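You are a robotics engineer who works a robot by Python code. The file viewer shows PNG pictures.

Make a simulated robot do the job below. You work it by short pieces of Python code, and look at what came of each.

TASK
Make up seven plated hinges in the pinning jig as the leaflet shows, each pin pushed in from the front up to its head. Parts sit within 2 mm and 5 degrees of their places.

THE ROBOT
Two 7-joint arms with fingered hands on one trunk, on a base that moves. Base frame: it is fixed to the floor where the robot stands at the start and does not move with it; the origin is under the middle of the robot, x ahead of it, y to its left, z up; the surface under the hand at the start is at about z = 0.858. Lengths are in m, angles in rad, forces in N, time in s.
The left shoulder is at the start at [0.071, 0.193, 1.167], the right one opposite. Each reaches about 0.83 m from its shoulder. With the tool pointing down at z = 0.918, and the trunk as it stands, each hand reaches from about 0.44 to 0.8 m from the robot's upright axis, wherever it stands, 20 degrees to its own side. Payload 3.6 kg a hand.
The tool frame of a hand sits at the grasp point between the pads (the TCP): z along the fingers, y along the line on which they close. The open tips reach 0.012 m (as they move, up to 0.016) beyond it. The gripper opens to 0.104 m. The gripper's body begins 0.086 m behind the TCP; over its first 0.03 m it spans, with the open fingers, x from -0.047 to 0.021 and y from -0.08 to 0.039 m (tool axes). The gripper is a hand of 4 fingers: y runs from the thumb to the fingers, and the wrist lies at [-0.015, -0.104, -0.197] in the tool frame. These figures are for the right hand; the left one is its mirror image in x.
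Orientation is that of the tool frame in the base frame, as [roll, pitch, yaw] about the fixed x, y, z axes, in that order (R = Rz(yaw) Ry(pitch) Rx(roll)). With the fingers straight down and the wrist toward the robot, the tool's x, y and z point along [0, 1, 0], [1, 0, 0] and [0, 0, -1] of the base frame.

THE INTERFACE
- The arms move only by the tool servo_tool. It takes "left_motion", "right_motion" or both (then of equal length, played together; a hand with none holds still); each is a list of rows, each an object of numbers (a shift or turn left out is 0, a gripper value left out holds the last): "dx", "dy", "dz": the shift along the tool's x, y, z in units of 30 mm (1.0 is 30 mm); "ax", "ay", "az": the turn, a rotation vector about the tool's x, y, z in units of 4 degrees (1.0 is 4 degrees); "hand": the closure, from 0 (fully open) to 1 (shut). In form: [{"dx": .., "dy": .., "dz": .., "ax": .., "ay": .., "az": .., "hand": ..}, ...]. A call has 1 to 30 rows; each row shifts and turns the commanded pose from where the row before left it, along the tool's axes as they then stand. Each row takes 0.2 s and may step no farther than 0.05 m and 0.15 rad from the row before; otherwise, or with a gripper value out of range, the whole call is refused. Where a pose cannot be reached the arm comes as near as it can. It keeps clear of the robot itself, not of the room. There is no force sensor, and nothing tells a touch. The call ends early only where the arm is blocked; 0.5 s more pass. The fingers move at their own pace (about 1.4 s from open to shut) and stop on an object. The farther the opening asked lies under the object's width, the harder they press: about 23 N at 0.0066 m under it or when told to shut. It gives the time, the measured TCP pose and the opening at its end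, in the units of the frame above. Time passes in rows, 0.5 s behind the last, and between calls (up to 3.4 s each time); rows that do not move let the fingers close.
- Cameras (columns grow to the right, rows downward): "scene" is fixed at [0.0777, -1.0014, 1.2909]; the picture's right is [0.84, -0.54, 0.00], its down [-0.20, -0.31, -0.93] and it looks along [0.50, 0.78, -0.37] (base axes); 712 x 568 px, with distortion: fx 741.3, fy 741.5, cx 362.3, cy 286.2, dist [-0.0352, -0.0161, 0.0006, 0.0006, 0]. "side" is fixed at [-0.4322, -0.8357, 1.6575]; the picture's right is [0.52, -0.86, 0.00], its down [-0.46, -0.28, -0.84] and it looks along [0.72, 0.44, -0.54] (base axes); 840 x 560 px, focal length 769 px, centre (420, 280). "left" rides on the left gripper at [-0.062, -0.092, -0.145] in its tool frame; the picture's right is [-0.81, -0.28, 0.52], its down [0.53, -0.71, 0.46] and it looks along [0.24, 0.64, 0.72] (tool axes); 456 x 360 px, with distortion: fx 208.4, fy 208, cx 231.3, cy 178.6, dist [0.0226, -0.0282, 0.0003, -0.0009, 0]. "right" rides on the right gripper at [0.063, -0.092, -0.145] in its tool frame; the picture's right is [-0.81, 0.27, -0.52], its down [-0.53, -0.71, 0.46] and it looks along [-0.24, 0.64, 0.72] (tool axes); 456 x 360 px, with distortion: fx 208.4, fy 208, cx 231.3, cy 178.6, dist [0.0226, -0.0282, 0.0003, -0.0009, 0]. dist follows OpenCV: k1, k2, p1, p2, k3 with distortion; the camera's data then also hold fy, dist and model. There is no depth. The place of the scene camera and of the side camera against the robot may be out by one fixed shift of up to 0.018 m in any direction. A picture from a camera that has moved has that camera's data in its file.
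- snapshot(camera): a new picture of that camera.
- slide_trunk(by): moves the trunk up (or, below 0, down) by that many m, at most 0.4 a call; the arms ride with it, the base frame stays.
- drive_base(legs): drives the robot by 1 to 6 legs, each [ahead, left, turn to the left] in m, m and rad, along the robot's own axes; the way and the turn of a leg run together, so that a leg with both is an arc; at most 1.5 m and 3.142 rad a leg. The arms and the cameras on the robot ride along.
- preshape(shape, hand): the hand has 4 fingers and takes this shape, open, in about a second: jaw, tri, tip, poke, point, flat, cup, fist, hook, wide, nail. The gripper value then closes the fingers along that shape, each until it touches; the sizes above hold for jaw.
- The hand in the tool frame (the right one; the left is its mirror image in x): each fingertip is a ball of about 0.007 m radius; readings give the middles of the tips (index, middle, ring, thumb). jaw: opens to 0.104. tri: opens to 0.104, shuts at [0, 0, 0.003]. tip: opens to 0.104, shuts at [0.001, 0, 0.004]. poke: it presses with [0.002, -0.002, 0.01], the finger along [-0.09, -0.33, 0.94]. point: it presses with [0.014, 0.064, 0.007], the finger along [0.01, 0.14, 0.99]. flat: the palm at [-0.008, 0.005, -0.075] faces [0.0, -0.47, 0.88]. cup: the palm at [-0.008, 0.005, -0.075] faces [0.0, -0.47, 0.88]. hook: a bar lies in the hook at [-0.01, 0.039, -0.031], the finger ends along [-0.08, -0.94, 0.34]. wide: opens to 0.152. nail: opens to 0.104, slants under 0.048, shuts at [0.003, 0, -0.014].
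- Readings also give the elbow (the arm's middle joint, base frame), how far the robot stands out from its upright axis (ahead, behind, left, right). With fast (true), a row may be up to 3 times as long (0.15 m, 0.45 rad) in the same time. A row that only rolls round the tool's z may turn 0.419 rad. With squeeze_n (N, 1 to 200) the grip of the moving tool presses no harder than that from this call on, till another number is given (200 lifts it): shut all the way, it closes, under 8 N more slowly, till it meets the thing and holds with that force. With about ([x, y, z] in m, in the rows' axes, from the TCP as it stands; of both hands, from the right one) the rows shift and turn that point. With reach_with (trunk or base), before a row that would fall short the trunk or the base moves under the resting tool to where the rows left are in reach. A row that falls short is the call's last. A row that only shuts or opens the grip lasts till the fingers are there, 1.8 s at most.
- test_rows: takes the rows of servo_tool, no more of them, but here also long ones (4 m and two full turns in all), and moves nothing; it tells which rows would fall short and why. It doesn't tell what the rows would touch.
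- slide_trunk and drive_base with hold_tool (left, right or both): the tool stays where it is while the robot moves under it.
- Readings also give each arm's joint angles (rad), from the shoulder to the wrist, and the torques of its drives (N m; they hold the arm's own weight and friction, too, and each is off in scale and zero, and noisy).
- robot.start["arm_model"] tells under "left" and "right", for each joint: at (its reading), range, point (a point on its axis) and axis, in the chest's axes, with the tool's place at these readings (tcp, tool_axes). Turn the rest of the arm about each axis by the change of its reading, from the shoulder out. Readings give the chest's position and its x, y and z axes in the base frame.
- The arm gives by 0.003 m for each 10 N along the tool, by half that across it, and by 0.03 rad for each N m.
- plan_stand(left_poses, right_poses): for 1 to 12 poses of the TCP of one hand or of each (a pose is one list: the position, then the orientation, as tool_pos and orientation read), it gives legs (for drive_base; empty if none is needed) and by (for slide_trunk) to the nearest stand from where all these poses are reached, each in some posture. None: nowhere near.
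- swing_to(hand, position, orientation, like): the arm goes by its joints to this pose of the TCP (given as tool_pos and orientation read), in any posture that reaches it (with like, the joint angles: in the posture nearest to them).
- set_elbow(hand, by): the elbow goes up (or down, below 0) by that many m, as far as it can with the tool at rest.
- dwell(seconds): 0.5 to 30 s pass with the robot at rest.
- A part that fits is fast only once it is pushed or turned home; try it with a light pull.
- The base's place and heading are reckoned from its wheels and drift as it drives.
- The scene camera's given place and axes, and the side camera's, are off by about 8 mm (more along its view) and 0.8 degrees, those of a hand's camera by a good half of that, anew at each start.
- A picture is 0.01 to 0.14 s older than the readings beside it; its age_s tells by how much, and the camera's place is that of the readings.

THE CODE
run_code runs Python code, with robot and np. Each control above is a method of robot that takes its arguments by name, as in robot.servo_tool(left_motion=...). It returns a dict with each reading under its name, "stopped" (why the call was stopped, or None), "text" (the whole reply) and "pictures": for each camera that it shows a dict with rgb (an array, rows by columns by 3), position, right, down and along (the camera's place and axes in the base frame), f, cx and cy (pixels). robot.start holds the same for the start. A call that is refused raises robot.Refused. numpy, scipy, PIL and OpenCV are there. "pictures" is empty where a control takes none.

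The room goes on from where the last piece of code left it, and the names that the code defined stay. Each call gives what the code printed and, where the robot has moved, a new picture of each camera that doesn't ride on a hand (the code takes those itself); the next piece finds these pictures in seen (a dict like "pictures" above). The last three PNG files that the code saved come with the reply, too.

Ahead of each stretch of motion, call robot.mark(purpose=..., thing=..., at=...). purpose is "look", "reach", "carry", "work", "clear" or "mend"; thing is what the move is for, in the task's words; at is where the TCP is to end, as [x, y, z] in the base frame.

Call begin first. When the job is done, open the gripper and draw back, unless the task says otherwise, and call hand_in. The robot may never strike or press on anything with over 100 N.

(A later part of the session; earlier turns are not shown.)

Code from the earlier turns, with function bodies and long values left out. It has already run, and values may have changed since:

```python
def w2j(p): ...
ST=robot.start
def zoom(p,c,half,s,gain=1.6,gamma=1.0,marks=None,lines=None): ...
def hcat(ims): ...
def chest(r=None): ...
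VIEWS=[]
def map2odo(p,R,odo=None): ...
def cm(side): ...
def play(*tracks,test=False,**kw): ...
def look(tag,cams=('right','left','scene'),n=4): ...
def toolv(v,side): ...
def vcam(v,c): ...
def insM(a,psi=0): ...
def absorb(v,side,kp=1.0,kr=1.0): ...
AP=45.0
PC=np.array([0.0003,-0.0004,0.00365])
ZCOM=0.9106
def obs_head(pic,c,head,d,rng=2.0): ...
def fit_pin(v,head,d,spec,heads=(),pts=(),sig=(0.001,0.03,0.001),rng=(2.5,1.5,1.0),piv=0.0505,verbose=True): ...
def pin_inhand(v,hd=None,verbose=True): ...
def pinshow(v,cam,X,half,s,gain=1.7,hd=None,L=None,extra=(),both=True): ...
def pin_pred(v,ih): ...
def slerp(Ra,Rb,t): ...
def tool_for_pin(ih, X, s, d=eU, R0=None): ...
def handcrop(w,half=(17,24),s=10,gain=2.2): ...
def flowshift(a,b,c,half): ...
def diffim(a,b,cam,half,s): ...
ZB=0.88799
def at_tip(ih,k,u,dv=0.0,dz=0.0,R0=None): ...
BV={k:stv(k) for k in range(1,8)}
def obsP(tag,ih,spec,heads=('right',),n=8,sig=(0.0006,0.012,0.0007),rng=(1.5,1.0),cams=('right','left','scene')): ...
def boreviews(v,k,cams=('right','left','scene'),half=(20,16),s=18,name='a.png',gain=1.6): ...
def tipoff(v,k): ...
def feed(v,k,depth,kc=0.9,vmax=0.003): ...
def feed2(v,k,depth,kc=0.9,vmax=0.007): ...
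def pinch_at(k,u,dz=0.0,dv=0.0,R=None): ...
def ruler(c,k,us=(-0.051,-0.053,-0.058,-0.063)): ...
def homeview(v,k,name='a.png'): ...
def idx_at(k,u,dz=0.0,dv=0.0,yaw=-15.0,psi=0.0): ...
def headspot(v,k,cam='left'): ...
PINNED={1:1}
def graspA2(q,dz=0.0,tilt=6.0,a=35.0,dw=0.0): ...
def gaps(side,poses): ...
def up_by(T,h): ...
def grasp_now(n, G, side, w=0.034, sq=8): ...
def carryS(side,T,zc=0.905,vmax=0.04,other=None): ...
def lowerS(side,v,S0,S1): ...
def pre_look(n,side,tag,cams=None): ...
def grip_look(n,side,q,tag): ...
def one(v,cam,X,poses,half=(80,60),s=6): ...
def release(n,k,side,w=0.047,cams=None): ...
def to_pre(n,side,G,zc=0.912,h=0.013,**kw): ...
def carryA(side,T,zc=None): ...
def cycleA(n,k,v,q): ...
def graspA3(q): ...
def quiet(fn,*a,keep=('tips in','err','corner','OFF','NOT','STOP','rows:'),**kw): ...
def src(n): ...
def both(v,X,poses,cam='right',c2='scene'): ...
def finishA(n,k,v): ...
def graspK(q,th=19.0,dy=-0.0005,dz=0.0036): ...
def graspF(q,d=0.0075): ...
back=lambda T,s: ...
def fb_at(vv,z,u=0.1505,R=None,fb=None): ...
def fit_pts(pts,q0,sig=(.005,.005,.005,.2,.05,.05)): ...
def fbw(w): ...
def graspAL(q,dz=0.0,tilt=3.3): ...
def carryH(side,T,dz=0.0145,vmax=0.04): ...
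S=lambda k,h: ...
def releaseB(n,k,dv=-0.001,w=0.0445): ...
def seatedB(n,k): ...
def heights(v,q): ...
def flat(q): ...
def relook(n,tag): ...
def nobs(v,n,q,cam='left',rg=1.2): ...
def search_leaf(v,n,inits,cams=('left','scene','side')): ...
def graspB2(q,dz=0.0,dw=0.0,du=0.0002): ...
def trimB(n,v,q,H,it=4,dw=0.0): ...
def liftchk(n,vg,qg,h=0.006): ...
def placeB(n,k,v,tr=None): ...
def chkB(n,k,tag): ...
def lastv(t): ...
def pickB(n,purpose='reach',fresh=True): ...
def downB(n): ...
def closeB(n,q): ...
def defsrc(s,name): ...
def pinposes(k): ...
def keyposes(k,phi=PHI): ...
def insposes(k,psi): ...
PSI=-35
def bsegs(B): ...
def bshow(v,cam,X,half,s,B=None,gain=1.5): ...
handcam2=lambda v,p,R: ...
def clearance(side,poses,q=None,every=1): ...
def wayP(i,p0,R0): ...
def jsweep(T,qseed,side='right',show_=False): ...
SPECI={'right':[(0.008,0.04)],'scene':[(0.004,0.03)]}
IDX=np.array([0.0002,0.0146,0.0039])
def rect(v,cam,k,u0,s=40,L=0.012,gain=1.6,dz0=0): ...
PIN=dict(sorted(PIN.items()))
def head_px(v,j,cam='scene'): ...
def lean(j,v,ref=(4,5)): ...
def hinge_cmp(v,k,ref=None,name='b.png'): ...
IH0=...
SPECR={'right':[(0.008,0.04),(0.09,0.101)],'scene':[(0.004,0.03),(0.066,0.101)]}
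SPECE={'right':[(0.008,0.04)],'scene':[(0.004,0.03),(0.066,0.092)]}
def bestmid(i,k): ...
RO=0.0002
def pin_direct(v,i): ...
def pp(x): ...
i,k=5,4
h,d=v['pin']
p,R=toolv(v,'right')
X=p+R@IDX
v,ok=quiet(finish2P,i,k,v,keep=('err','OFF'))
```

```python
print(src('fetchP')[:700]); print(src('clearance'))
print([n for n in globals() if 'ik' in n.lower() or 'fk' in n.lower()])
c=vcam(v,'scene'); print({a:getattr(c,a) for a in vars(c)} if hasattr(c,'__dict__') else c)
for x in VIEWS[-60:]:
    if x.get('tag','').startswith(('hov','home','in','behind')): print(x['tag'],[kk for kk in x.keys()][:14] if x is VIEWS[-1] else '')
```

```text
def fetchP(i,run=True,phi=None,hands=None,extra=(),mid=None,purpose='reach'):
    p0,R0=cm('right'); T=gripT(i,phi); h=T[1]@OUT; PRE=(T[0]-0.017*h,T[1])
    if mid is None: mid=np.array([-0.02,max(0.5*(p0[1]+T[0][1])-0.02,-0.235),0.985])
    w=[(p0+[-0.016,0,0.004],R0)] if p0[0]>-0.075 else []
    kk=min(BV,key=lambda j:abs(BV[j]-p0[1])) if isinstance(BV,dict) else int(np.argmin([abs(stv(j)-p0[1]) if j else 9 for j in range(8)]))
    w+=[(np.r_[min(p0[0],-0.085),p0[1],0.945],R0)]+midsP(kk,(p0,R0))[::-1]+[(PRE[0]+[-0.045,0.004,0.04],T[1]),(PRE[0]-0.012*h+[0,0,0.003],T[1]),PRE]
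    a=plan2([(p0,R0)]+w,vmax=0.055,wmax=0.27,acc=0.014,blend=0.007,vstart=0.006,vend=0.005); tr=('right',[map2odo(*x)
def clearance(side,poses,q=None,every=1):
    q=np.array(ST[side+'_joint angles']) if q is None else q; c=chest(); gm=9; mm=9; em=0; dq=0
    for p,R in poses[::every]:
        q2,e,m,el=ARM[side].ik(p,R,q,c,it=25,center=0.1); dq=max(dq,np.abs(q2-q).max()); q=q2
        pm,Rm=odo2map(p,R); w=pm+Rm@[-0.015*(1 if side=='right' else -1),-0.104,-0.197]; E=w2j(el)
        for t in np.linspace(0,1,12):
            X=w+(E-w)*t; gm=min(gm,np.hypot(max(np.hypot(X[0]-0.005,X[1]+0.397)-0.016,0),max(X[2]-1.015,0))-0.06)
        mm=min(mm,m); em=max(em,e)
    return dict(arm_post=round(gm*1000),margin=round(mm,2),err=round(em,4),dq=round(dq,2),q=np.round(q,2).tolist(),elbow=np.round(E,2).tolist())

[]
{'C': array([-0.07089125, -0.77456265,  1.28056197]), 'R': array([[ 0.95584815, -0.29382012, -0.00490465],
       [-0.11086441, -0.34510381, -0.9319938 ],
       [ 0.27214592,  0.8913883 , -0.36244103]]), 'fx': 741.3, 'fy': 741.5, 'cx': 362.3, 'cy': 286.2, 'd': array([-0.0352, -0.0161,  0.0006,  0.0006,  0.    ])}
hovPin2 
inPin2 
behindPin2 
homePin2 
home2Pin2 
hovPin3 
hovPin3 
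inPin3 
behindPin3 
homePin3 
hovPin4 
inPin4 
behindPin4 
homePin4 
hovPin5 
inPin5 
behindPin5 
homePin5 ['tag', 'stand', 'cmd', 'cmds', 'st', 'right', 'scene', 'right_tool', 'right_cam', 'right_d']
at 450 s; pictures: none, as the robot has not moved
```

```python
print([ (x['tag'],np.round(w2j(np.array(x['st']['right_elbow'])),3).tolist(),np.round(x['st']['right_joint angles'],2).tolist()) for x in VIEWS if x['tag'] in('hovPin2','hovPin3','hovPin4','hovPin5','prePin5','prePin4','homePin4','homePin5')])
K0=insM(AP,PSI)
for kk in (4,3,2):
    Hv=at_tip(IH0,kk,-0.063,R0=K0); p0,R0=cm('right')
    a=plan2([(p0,R0),Hv],vmax=0.02) 
    print(kk,clearance('right',[map2odo(*x) for x in a]))
print(chest())
print(ST.keys())
```

```text
[('hovPin2', [-0.244, -0.37, 1.101], [1.8, 0.74, -1.63, 2.22, 0.64, -1.42, -0.28]), ('hovPin3', [-0.306, -0.455, 1.093], [1.62, 1.05, -1.46, 2.33, 0.64, -1.31, -0.49]), ('hovPin3', [-0.308, -0.454, 1.1], [1.63, 1.06, -1.48, 2.33, 0.63, -1.29, -0.48]), ('prePin4', [-0.246, -0.309, 1.032], [1.49, 0.48, -0.74, 0.96, -0.02, -1.2, 2.19]), ('hovPin4', [-0.386, -0.514, 1.122], [1.4, 1.38, -1.25, 2.36, 0.71, -1.07, -0.69]), ('homePin4', [-0.364, -0.502, 1.114], [1.46, 1.29, -1.15, 2.13, 0.94, -1.08, -0.94]), ('prePin5', [-0.16, -0.325, 0.973], [1.17, 0.55, -0.39, 1.41, -0.24, -1.61, 2.24]), ('hovPin5', [-0.096, -0.239, 1.076], [1.75, 0.4, -1.66, 2.26, 0.63, -1.79, 0.1]), ('homePin5', [-0.092, -0.28, 1.098], [1.82, 0.54, -1.61, 2.19, 0.68, -1.64, -0.08])]
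4 {'arm_post': 101, 'margin': np.float64(0.25), 'err': np.float64(0.0), 'dq': np.float64(0.08), 'q': [1.88, 0.41, -1.77, 2.26, 0.69, -1.7, 0.19], 'elbow': [-0.09, -0.24, 1.11]}
3 {'arm_post': 104, 'margin': np.float64(0.33), 'err': np.float64(0.0), 'dq': np.float64(0.07), 'q': [1.94, 0.15, -1.78, 1.96, 0.79, -1.63, 0.19], 'elbow': [-0.1, -0.16, 1.13]}
2 {'arm_post': 105, 'margin': np.float64(0.3), 'err': np.float64(0.0), 'dq': np.float64(0.08), 'q': [1.93, -0.1, -1.75, 1.58, 0.83, -1.56, 0.08], 'elbow': [-0.13, -0.09, 1.12]}
(array([-0.1403, -0.221 ,  1.1799]), array([[ 0.8765, -0.1179,  0.4668],
       [ 0.1041,  0.993 ,  0.0554],
       [-0.4701,  0.    ,  0.8826]]))
dict_keys(['stopped', 'text', 'time_s', 'left_tool_pos', 'left_orientation', 'left_grip_width', 'left_shape', 'left_fingertips', 'left_joint angles', 'left_joint torques', 'left_elbow', 'right_tool_pos', 'right_orientation', 'right_grip_width', 'right_shape', 'right_fingertips', 'right_joint angles', 'right_joint torques', 'right_elbow', "right joints allow a turn about the tool's z of", 'trunk travel left (down, up)', 'robot x, y, heading', 'stands out', 'chest position', 'chest axes', 'pictures'])
at 450 s; pictures: none, as the robot has not moved
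```

```python
i,k=6,3
absorb(v,'right',0.8,[.3,.3,.3]); v=quiet(fetchP,i,keep=('err','NOT','rows:'))
if v is not None:
    print([ (kk,headpos(v,kk,-0.055,rg=0.004)) for kk in (1,4,5,6,7)])
    pinpic(v).save('a.png')
```

```text
err path 19 {'post': 109, 'pins': 9} {'arm_post': 53, 'margin': np.float64(0.16), 'err': np.float64(0.0), 'dq': np.float64(0.26), 'q': [1.33, 0.54, -0.51, 1.13, -0.18, -1.46, 2.28], 'elbow': [-0.13, -0.31, 1.01]}
19 rows: every row is in reach
err locP [ 2.16 -1.62  1.39  1.31  0.56  0.34] sd [0.65 0.42 0.74] {'L': 21, 'R': 6, 'B': 1, 'S': 4} rms 0.15 heads [[0.9, -0.1], [0.3, 0.2]]
err pin [14.93 -1.73  1.39] shaft resid []
[(1, (np.float64(-53.3), 155)), (4, (np.float64(-51.1), 82)), (5, (np.float64(-59.0), 85)), (6, (np.float64(-53.1), 138)), (7, (np.float64(-53.4), 111))]
at 455 s; pictures: scene, side, b.png, a.png
```

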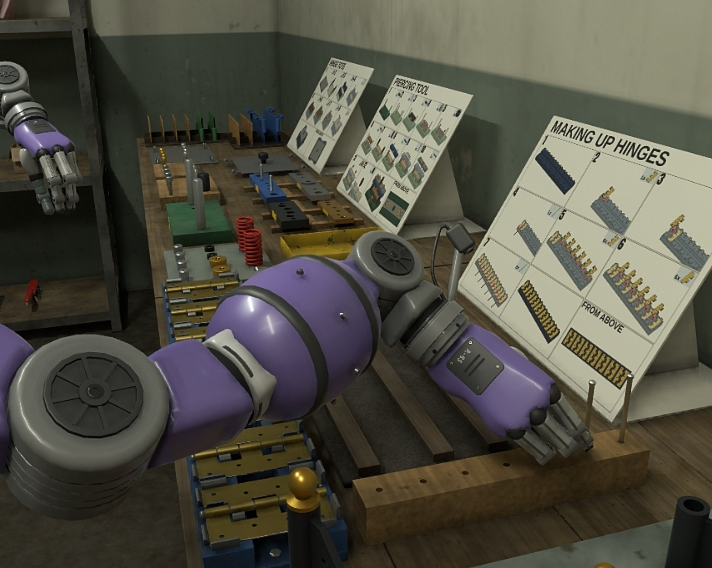

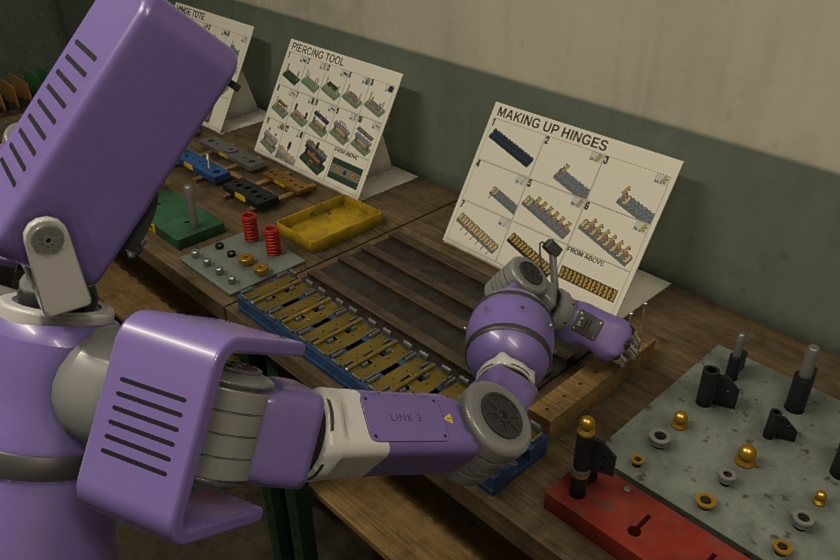

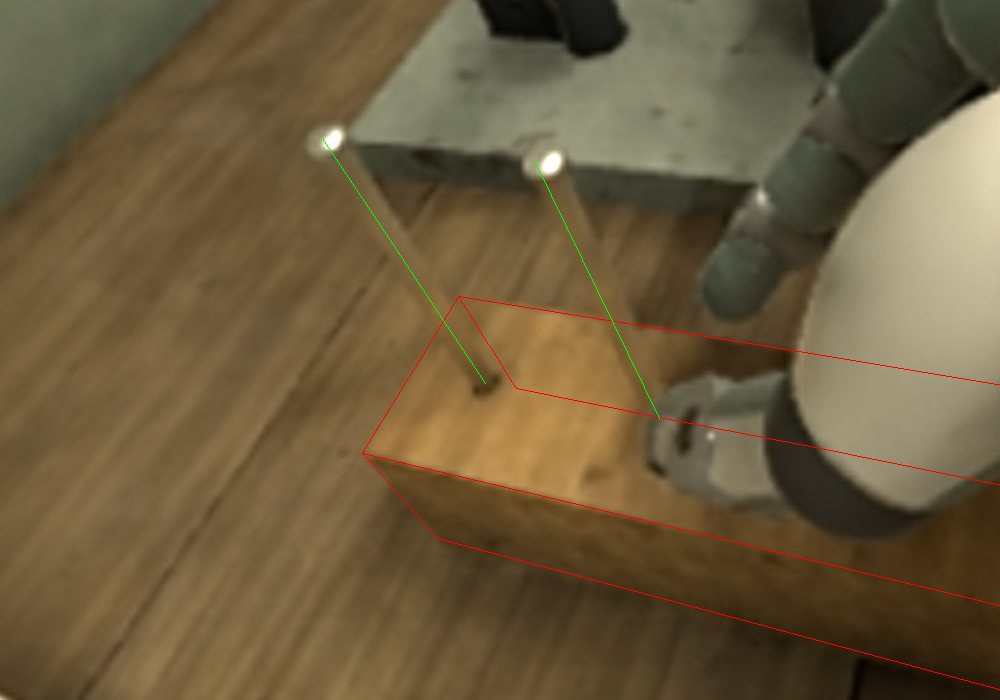

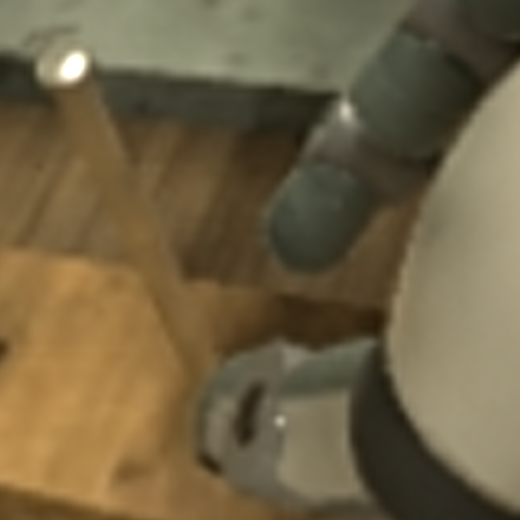

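```python
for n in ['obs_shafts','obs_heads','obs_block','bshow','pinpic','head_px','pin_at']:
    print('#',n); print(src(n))
print(OUT,PC,RO,YO,ZCOM)
c=vcam(v,'right'); p,R=toolv(v,'right'); print(np.round(R@OUT,2))
print([(o[0],np.round(o[1]*1000),np.round((o[3]-c.proj(o[1]))@o[2],2)) for o in obs_shafts(v['right'],c,6,3.5)])
```

```text
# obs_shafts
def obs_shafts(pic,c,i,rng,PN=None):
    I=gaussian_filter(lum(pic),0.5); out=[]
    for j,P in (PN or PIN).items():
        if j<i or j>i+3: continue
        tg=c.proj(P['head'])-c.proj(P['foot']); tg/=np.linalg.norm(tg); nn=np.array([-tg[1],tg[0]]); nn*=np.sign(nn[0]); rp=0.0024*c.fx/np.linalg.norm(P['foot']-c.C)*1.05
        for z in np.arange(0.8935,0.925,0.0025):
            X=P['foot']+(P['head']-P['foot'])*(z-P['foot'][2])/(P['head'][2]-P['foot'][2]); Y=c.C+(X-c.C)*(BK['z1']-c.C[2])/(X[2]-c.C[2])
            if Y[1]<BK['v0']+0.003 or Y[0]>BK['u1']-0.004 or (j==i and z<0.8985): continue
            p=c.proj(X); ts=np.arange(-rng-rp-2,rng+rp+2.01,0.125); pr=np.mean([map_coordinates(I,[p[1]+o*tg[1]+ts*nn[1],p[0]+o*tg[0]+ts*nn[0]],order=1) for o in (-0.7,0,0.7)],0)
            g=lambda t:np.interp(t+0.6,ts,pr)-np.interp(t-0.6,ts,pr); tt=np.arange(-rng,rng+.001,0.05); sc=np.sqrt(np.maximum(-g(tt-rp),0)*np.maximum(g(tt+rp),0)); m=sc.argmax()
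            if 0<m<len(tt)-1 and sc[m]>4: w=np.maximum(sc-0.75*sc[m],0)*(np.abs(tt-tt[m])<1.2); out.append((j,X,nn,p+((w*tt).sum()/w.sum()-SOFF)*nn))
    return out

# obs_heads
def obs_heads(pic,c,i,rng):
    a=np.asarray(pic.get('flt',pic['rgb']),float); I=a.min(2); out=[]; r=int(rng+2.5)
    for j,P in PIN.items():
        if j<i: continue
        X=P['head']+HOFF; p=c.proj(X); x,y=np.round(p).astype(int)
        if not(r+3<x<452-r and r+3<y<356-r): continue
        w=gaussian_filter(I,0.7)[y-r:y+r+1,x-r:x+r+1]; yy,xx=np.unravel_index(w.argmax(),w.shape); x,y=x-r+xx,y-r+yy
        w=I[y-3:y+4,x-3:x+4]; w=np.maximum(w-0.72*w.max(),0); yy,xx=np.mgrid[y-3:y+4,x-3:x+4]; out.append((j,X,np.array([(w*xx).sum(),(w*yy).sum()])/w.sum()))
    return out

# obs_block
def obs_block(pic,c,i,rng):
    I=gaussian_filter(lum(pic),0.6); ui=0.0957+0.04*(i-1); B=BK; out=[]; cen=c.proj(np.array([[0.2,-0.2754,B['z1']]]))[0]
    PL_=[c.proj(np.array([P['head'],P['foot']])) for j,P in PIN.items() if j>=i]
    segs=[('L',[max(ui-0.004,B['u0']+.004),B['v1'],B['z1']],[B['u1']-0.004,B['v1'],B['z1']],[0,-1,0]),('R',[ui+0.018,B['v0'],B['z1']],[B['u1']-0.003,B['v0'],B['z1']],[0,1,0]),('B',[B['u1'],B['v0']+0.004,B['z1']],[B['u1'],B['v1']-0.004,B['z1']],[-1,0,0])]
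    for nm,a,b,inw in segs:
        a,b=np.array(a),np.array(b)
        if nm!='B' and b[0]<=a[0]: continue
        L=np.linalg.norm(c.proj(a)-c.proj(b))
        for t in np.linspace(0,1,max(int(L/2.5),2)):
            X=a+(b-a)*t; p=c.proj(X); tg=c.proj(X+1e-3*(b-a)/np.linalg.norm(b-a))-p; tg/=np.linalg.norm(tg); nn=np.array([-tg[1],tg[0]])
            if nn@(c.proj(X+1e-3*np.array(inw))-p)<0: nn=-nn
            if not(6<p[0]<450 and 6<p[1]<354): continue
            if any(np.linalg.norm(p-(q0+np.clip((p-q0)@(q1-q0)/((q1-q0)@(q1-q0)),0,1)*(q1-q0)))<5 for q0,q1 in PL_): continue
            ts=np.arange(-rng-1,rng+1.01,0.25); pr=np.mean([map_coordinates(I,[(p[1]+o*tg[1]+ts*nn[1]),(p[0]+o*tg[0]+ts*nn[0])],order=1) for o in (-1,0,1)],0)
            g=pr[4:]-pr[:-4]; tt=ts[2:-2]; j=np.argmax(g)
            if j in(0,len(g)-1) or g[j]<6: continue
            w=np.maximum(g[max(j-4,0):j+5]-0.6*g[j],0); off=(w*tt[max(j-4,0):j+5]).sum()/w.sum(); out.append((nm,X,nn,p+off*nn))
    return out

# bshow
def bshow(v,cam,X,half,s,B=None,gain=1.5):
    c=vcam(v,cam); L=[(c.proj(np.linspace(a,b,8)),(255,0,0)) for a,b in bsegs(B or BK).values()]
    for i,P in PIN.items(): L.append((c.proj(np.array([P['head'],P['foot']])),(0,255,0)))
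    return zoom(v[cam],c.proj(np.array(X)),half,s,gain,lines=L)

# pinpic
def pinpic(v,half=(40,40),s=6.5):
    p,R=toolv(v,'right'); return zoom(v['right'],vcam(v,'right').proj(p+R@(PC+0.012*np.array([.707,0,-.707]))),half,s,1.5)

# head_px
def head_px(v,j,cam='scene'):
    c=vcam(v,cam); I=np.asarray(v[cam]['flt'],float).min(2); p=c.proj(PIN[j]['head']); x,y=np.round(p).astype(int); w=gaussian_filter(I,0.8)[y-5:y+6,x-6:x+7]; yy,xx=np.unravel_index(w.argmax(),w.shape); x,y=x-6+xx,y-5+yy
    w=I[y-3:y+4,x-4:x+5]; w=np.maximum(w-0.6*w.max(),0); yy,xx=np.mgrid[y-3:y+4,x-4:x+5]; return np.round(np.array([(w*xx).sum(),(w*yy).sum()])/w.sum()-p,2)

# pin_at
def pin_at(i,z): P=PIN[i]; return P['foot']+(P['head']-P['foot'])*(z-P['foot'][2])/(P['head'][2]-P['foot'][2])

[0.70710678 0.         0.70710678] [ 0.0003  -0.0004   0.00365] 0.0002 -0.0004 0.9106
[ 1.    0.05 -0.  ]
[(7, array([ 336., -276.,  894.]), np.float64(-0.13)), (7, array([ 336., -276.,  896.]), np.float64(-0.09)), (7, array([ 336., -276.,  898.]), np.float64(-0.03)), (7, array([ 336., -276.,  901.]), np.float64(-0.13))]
at 455 s; pictures: none, as the robot has not moved
```

```python
T=gripT(i); absorb(v,'right',0.9,[.3,.3,.4]); p0,R0=cm('right'); h=T[1]@OUT
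play(track2('right',[(T[0]-0.008*h,T[1]),(T[0]-0.0004*h,T[1])],vmax=0.007,blend=0.002,vstart=0.004,vend=0.003,acc=0.004))
v=look('atPin%d'%i,('right','scene','side'),n=8); locateP(v,i,rngs=(3,1.5),sig=(0.0012,0.004)); e=pin_err(v,i)
print([ (j,x['tag']) for j,x in enumerate(VIEWS) if x['tag'].startswith(('atPin','gripPin'))])
print('lean',lean(6,v,None))
ats=[lastv('atPin%d'%j) for j in (3,4,5)]+[v]
cen=vcam(v,'right').proj(toolv(v,'right')[0]+toolv(v,'right')[1]@(PC+0.018*np.array([.707,0,-.707])))
def ov(x):
    p,R=toolv(x,'right'); c=vcam(x,'right'); X0=p+R@(PC+RO*OUT+[0,YO,0]); up=R@np.array([.707,0,-.707]); up=up*np.sign(up[2]); 
    L=[(c.proj(np.array([X0+0.006*np.array([0,0,1]),X0+0.0505*np.array([0,0,1])])),(0,255,0))]
    return zoom(x['right'],cen,(28,40),7,1.7,lines=L)
hcat([ov(x) for x in ats]).save('a.png')
```

```text
right t 455.7 tcp [ 286.6 -270.4  912.2] meas-cmd mm [-6.1  5.8 -0.8] mrad [-7.2  5.3  1. ] width 13.9 elbow [-0.12 -0.31  1.03]
   q [1.45, 0.59, -0.74, 1.04, -0.03, -1.44, 2.39] tips [[-0.5, 14.4, 4.5], [-8.4, -3.8, -47.0], [-0.6, -15.3, 2.5]]
err locP [0.09 0.9  0.14 2.18 0.88 1.09] sd [0.46 0.35 0.56] {'L': 19, 'R': 8, 'B': 1, 'S': 5} rms 0.16 heads [[0.6, 0.1], [0.4, 0.1]]
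err pin [0.27 0.9  0.14] shaft resid []
[(40, 'atPin1'), (41, 'gripPin1'), (217, 'atPin2'), (218, 'gripPin2'), (229, 'atPin3'), (230, 'gripPin3'), (234, 'atPin3'), (235, 'gripPin3'), (247, 'atPin4'), (248, 'gripPin4'), (263, 'atPin5'), (264, 'gripPin5'), (265, 'gripPin5b'), (267, 'atPin5'), (268, 'gripPin5'), (278, 'atPin6')]
lean [-0.13957517  0.05710211]
at 456 s; pictures: scene, side, a.png
```

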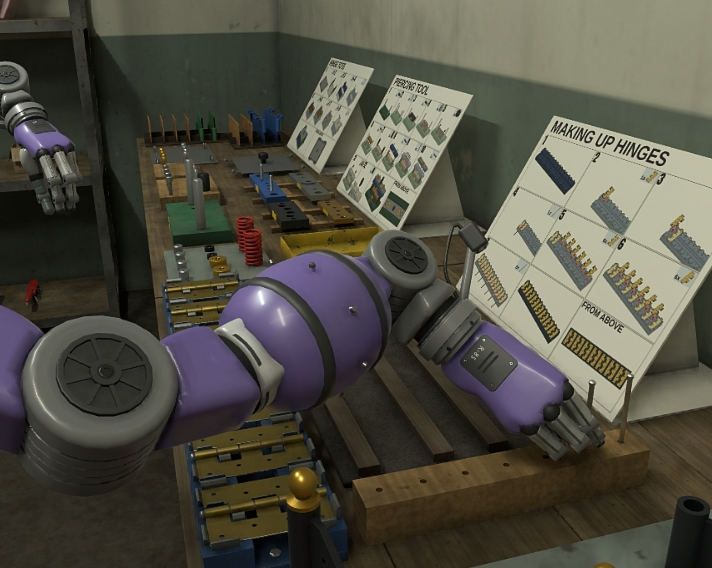

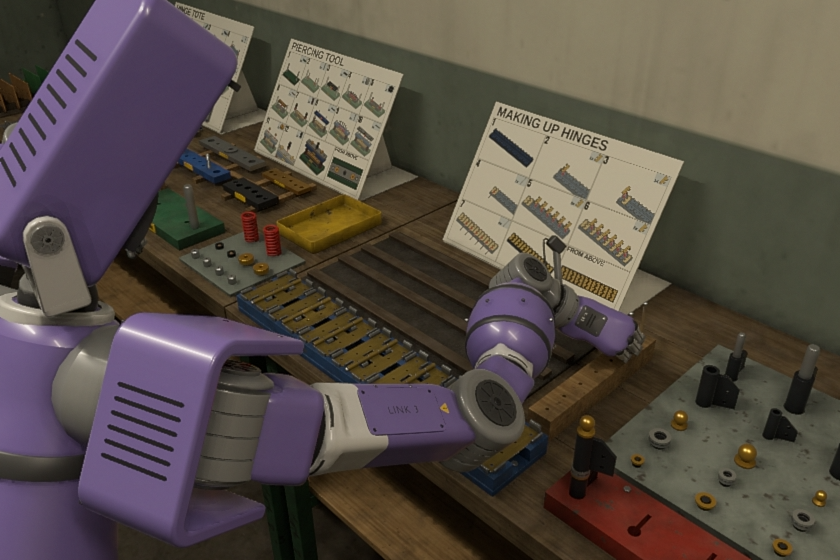

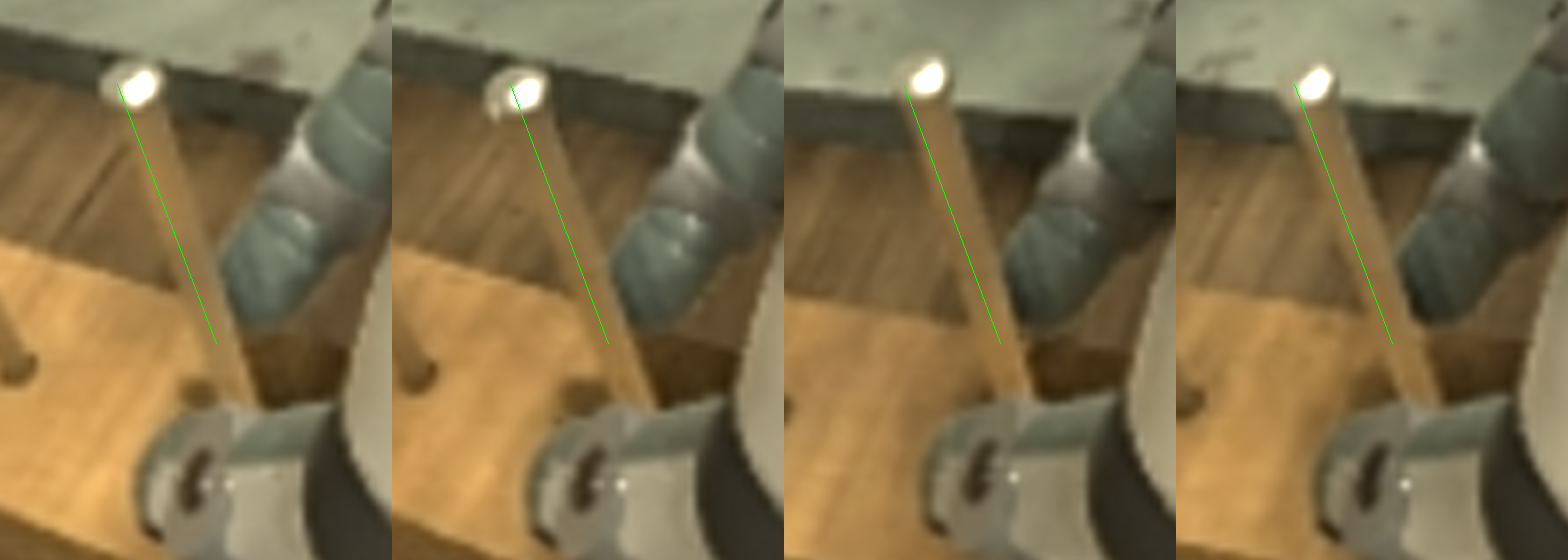

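```python
v,ih,ok=quiet(closeP,i,v,keep=('err pin','OFF','in hand'))
if ok: v,ih,ok=quiet(get2P,i,k,v,ih,keep=('err pin','err grip','err lift','err hand','in hand','OFF','NOT','post','rows:'))
print(ok)
```

```text
err pin [0.27 0.9  0.14] shaft resid []
  t 457.0 in hand: s 49.84 roll-out 0.62 y -0.21 | a 44.66 yaw 2.34
err grip index shift [-0.25  0.25] 0.88
err lift head [(np.int64(10), np.int64(10), 166), (np.int64(10), np.int64(10), 167)] index [-0.25  0.25] 0.85
22 {'post': 150, 'pins': 32} {'arm_post': 57, 'margin': np.float64(0.27), 'err': np.float64(0.0), 'dq': np.float64(0.23), 'q': [1.94, 0.14, -1.79, 1.96, 0.79, -1.63, 0.19], 'elbow': [-0.1, -0.16, 1.13]} drift in hole 0.00
22 rows: every row is in reach
  t 462.9 in hand: s 50.72 roll-out 1.17 y -1.50 | a 44.05 yaw 0.86
err hand [-0.9  2.4 -2.   3.4  0.3  3. ] tip [-13.34   3.39  -2.37] dir [ 2.  -0.1]
True
at 463 s; pictures: scene, side, b.png, a.png
```

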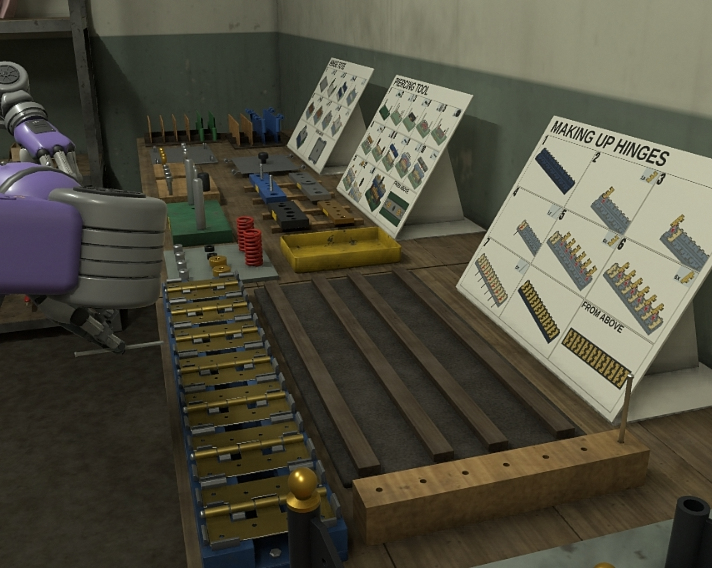

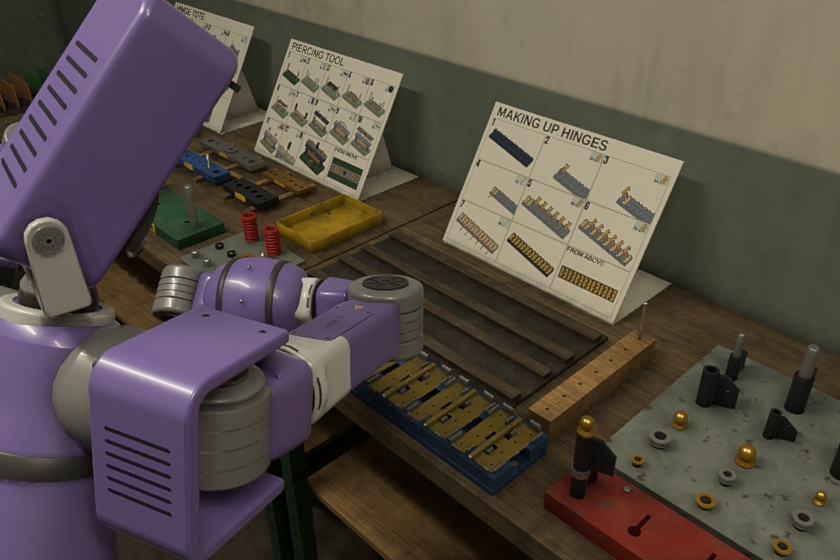

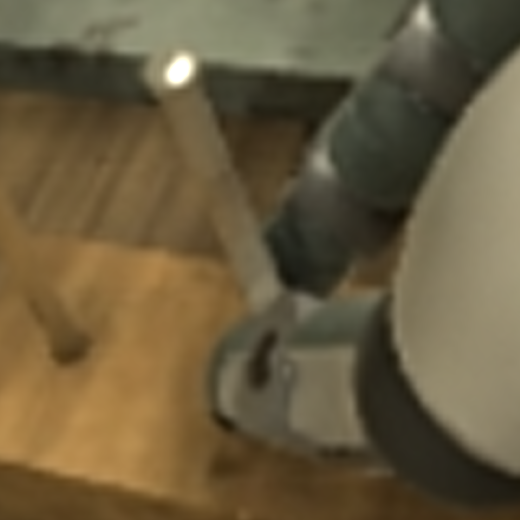

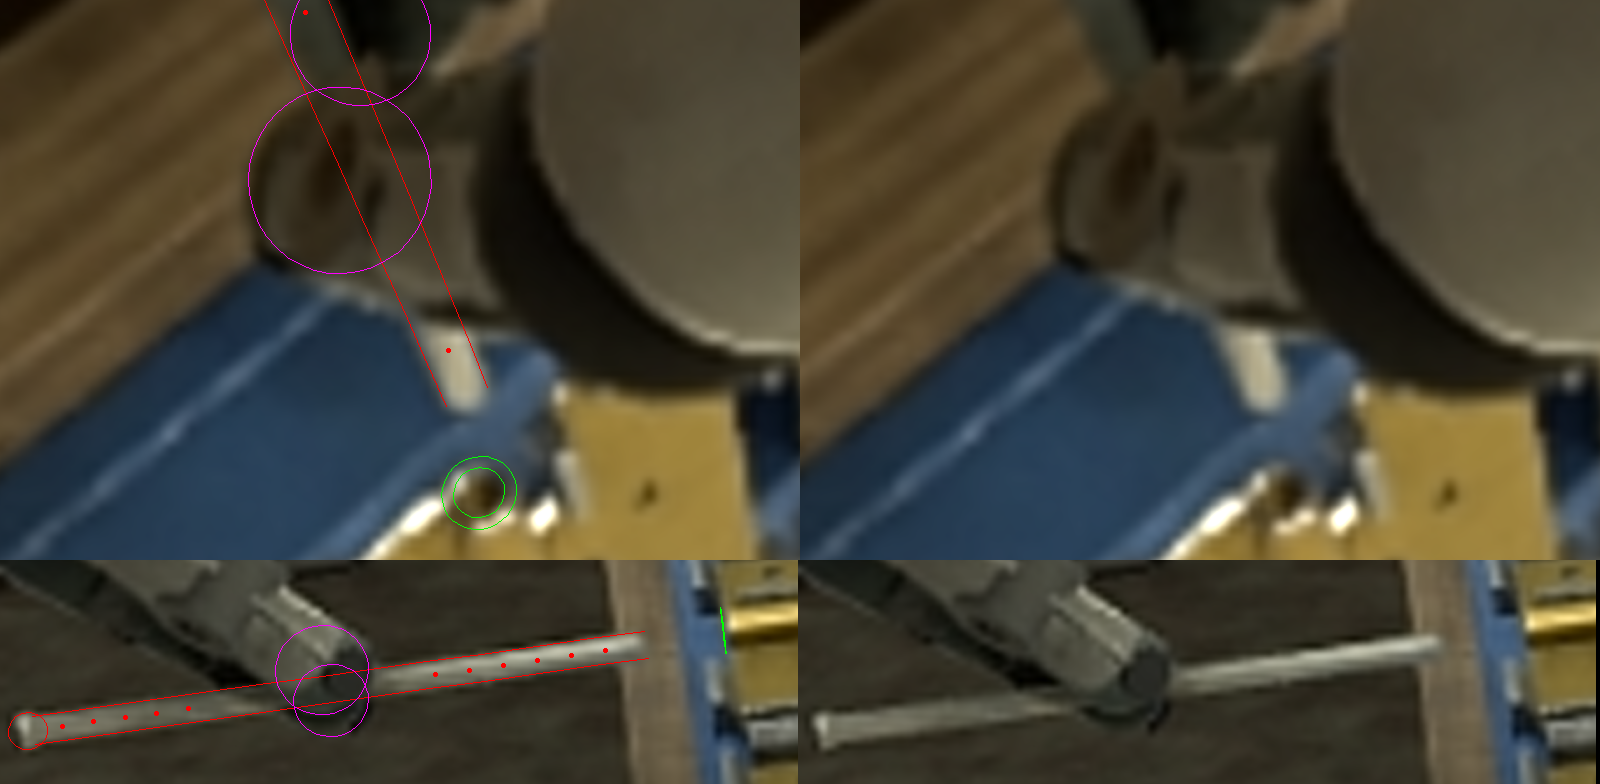

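```python
print([ (kk,headpos(v,kk,-0.055,rg=0.004)) for kk in (1,4,5,6,7)])
v,ih,ok=quiet(enterP,i,k,v,ih,keep=('err','in hand','OFF')); print(ok, np.round(v['pin'][0]*1000,1))
```

```text
[(1, (np.float64(-53.3), 155)), (4, (np.float64(-53.1), 95)), (5, (np.float64(-53.3), 103)), (6, (np.float64(-53.0), 156)), (7, (np.float64(-53.4), 177))]
  t 463.8 in hand: s 51.11 roll-out 1.03 y -1.73 | a 44.20 yaw 1.09
err hand [-0.5 -0.9 -0.2  1.4  0.6 -1.1] tip [-3.89 -0.97 -0.24] dir [ 0.  -0.3]
  t 465.1 in hand: s 50.98 roll-out 1.25 y -1.64 | a 44.35 yaw 1.03
err hand [-0.5 -1.  -0.3  2.1  0.6 -2.4] tip [ 7.1  -0.35 -0.45] dir [-0.2 -0.4]
  t 466.6 in hand: s 51.07 roll-out 1.40 y -1.49 | a 44.34 yaw 0.58
err hand [-0.3 -0.7 -0.5  1.2 -0.  -2.2] tip [36.16 -0.2  -0.51] dir [-0.5 -0.1]
True [-120.    88.   887.6]
at 467 s; pictures: scene, side, b.png, a.png
```

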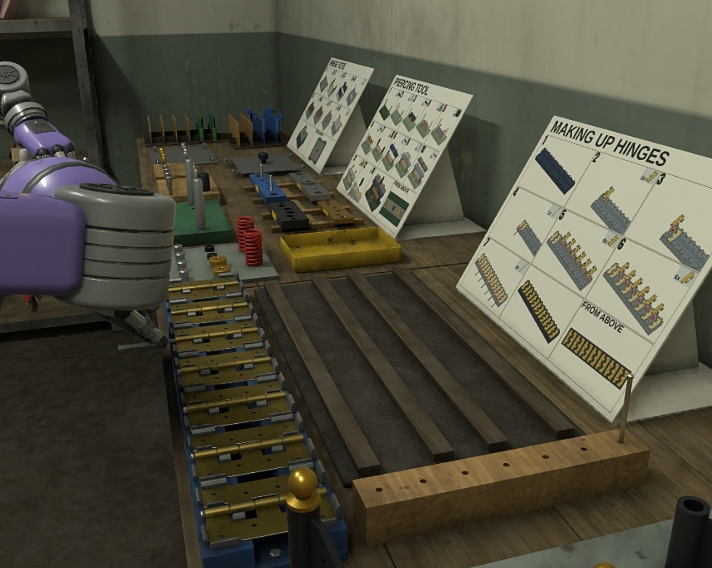

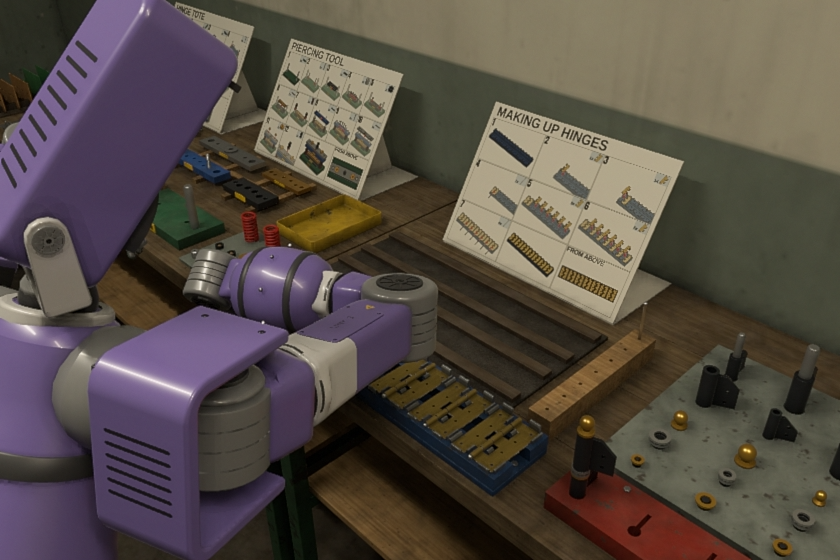

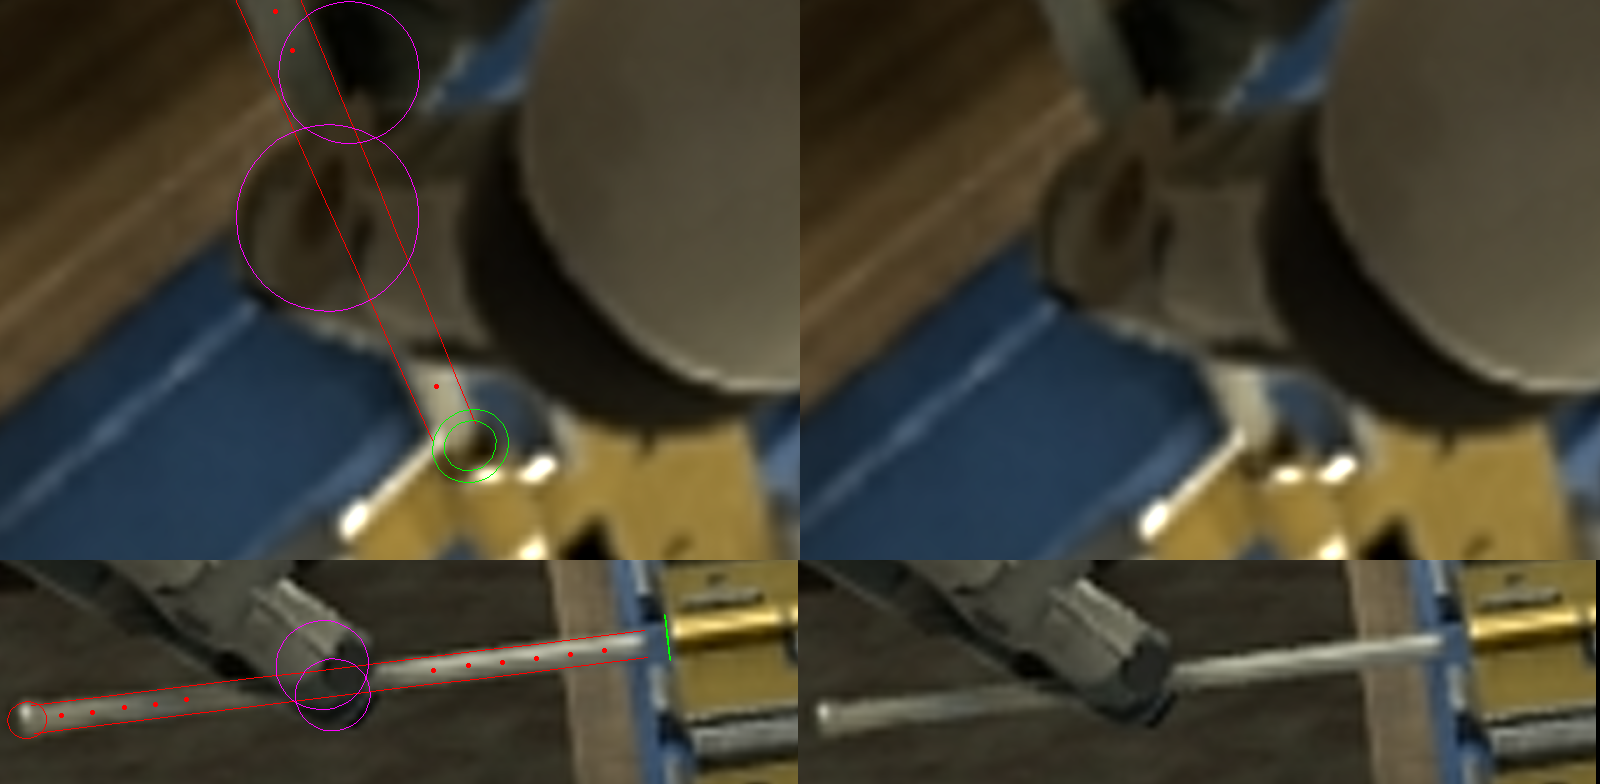

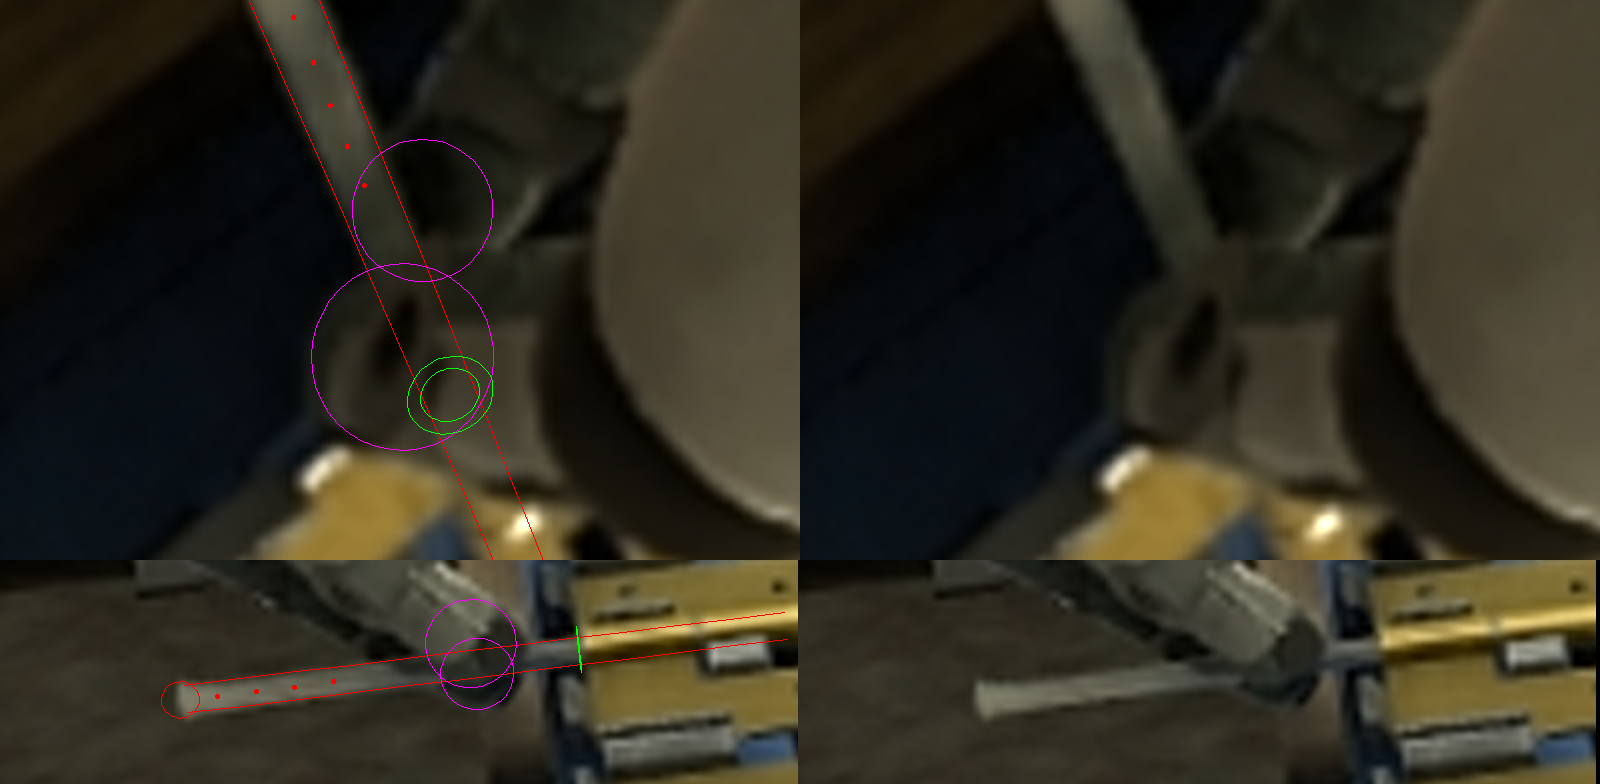

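```python
v,ok=quiet(finishP,i,k,v,keep=('err','OFF')); print(ok)
```

```text
err behind head [-119.1    0.    -1.5] index [-134.7    0.7   -2.1] [ 0.  14.6  3.5] width 0.0137
err pushPin6 index [-74.2  -0.3   1.6] lag [ 0.2 -0.3  1.1] [18.87, -1.2, 8.79, 1.62, -0.55, -0.13, -0.19]
err head (np.float64(-58.0), 67)
PUSH OFF
False
at 471 s; pictures: scene, side, a.png, b.png
```

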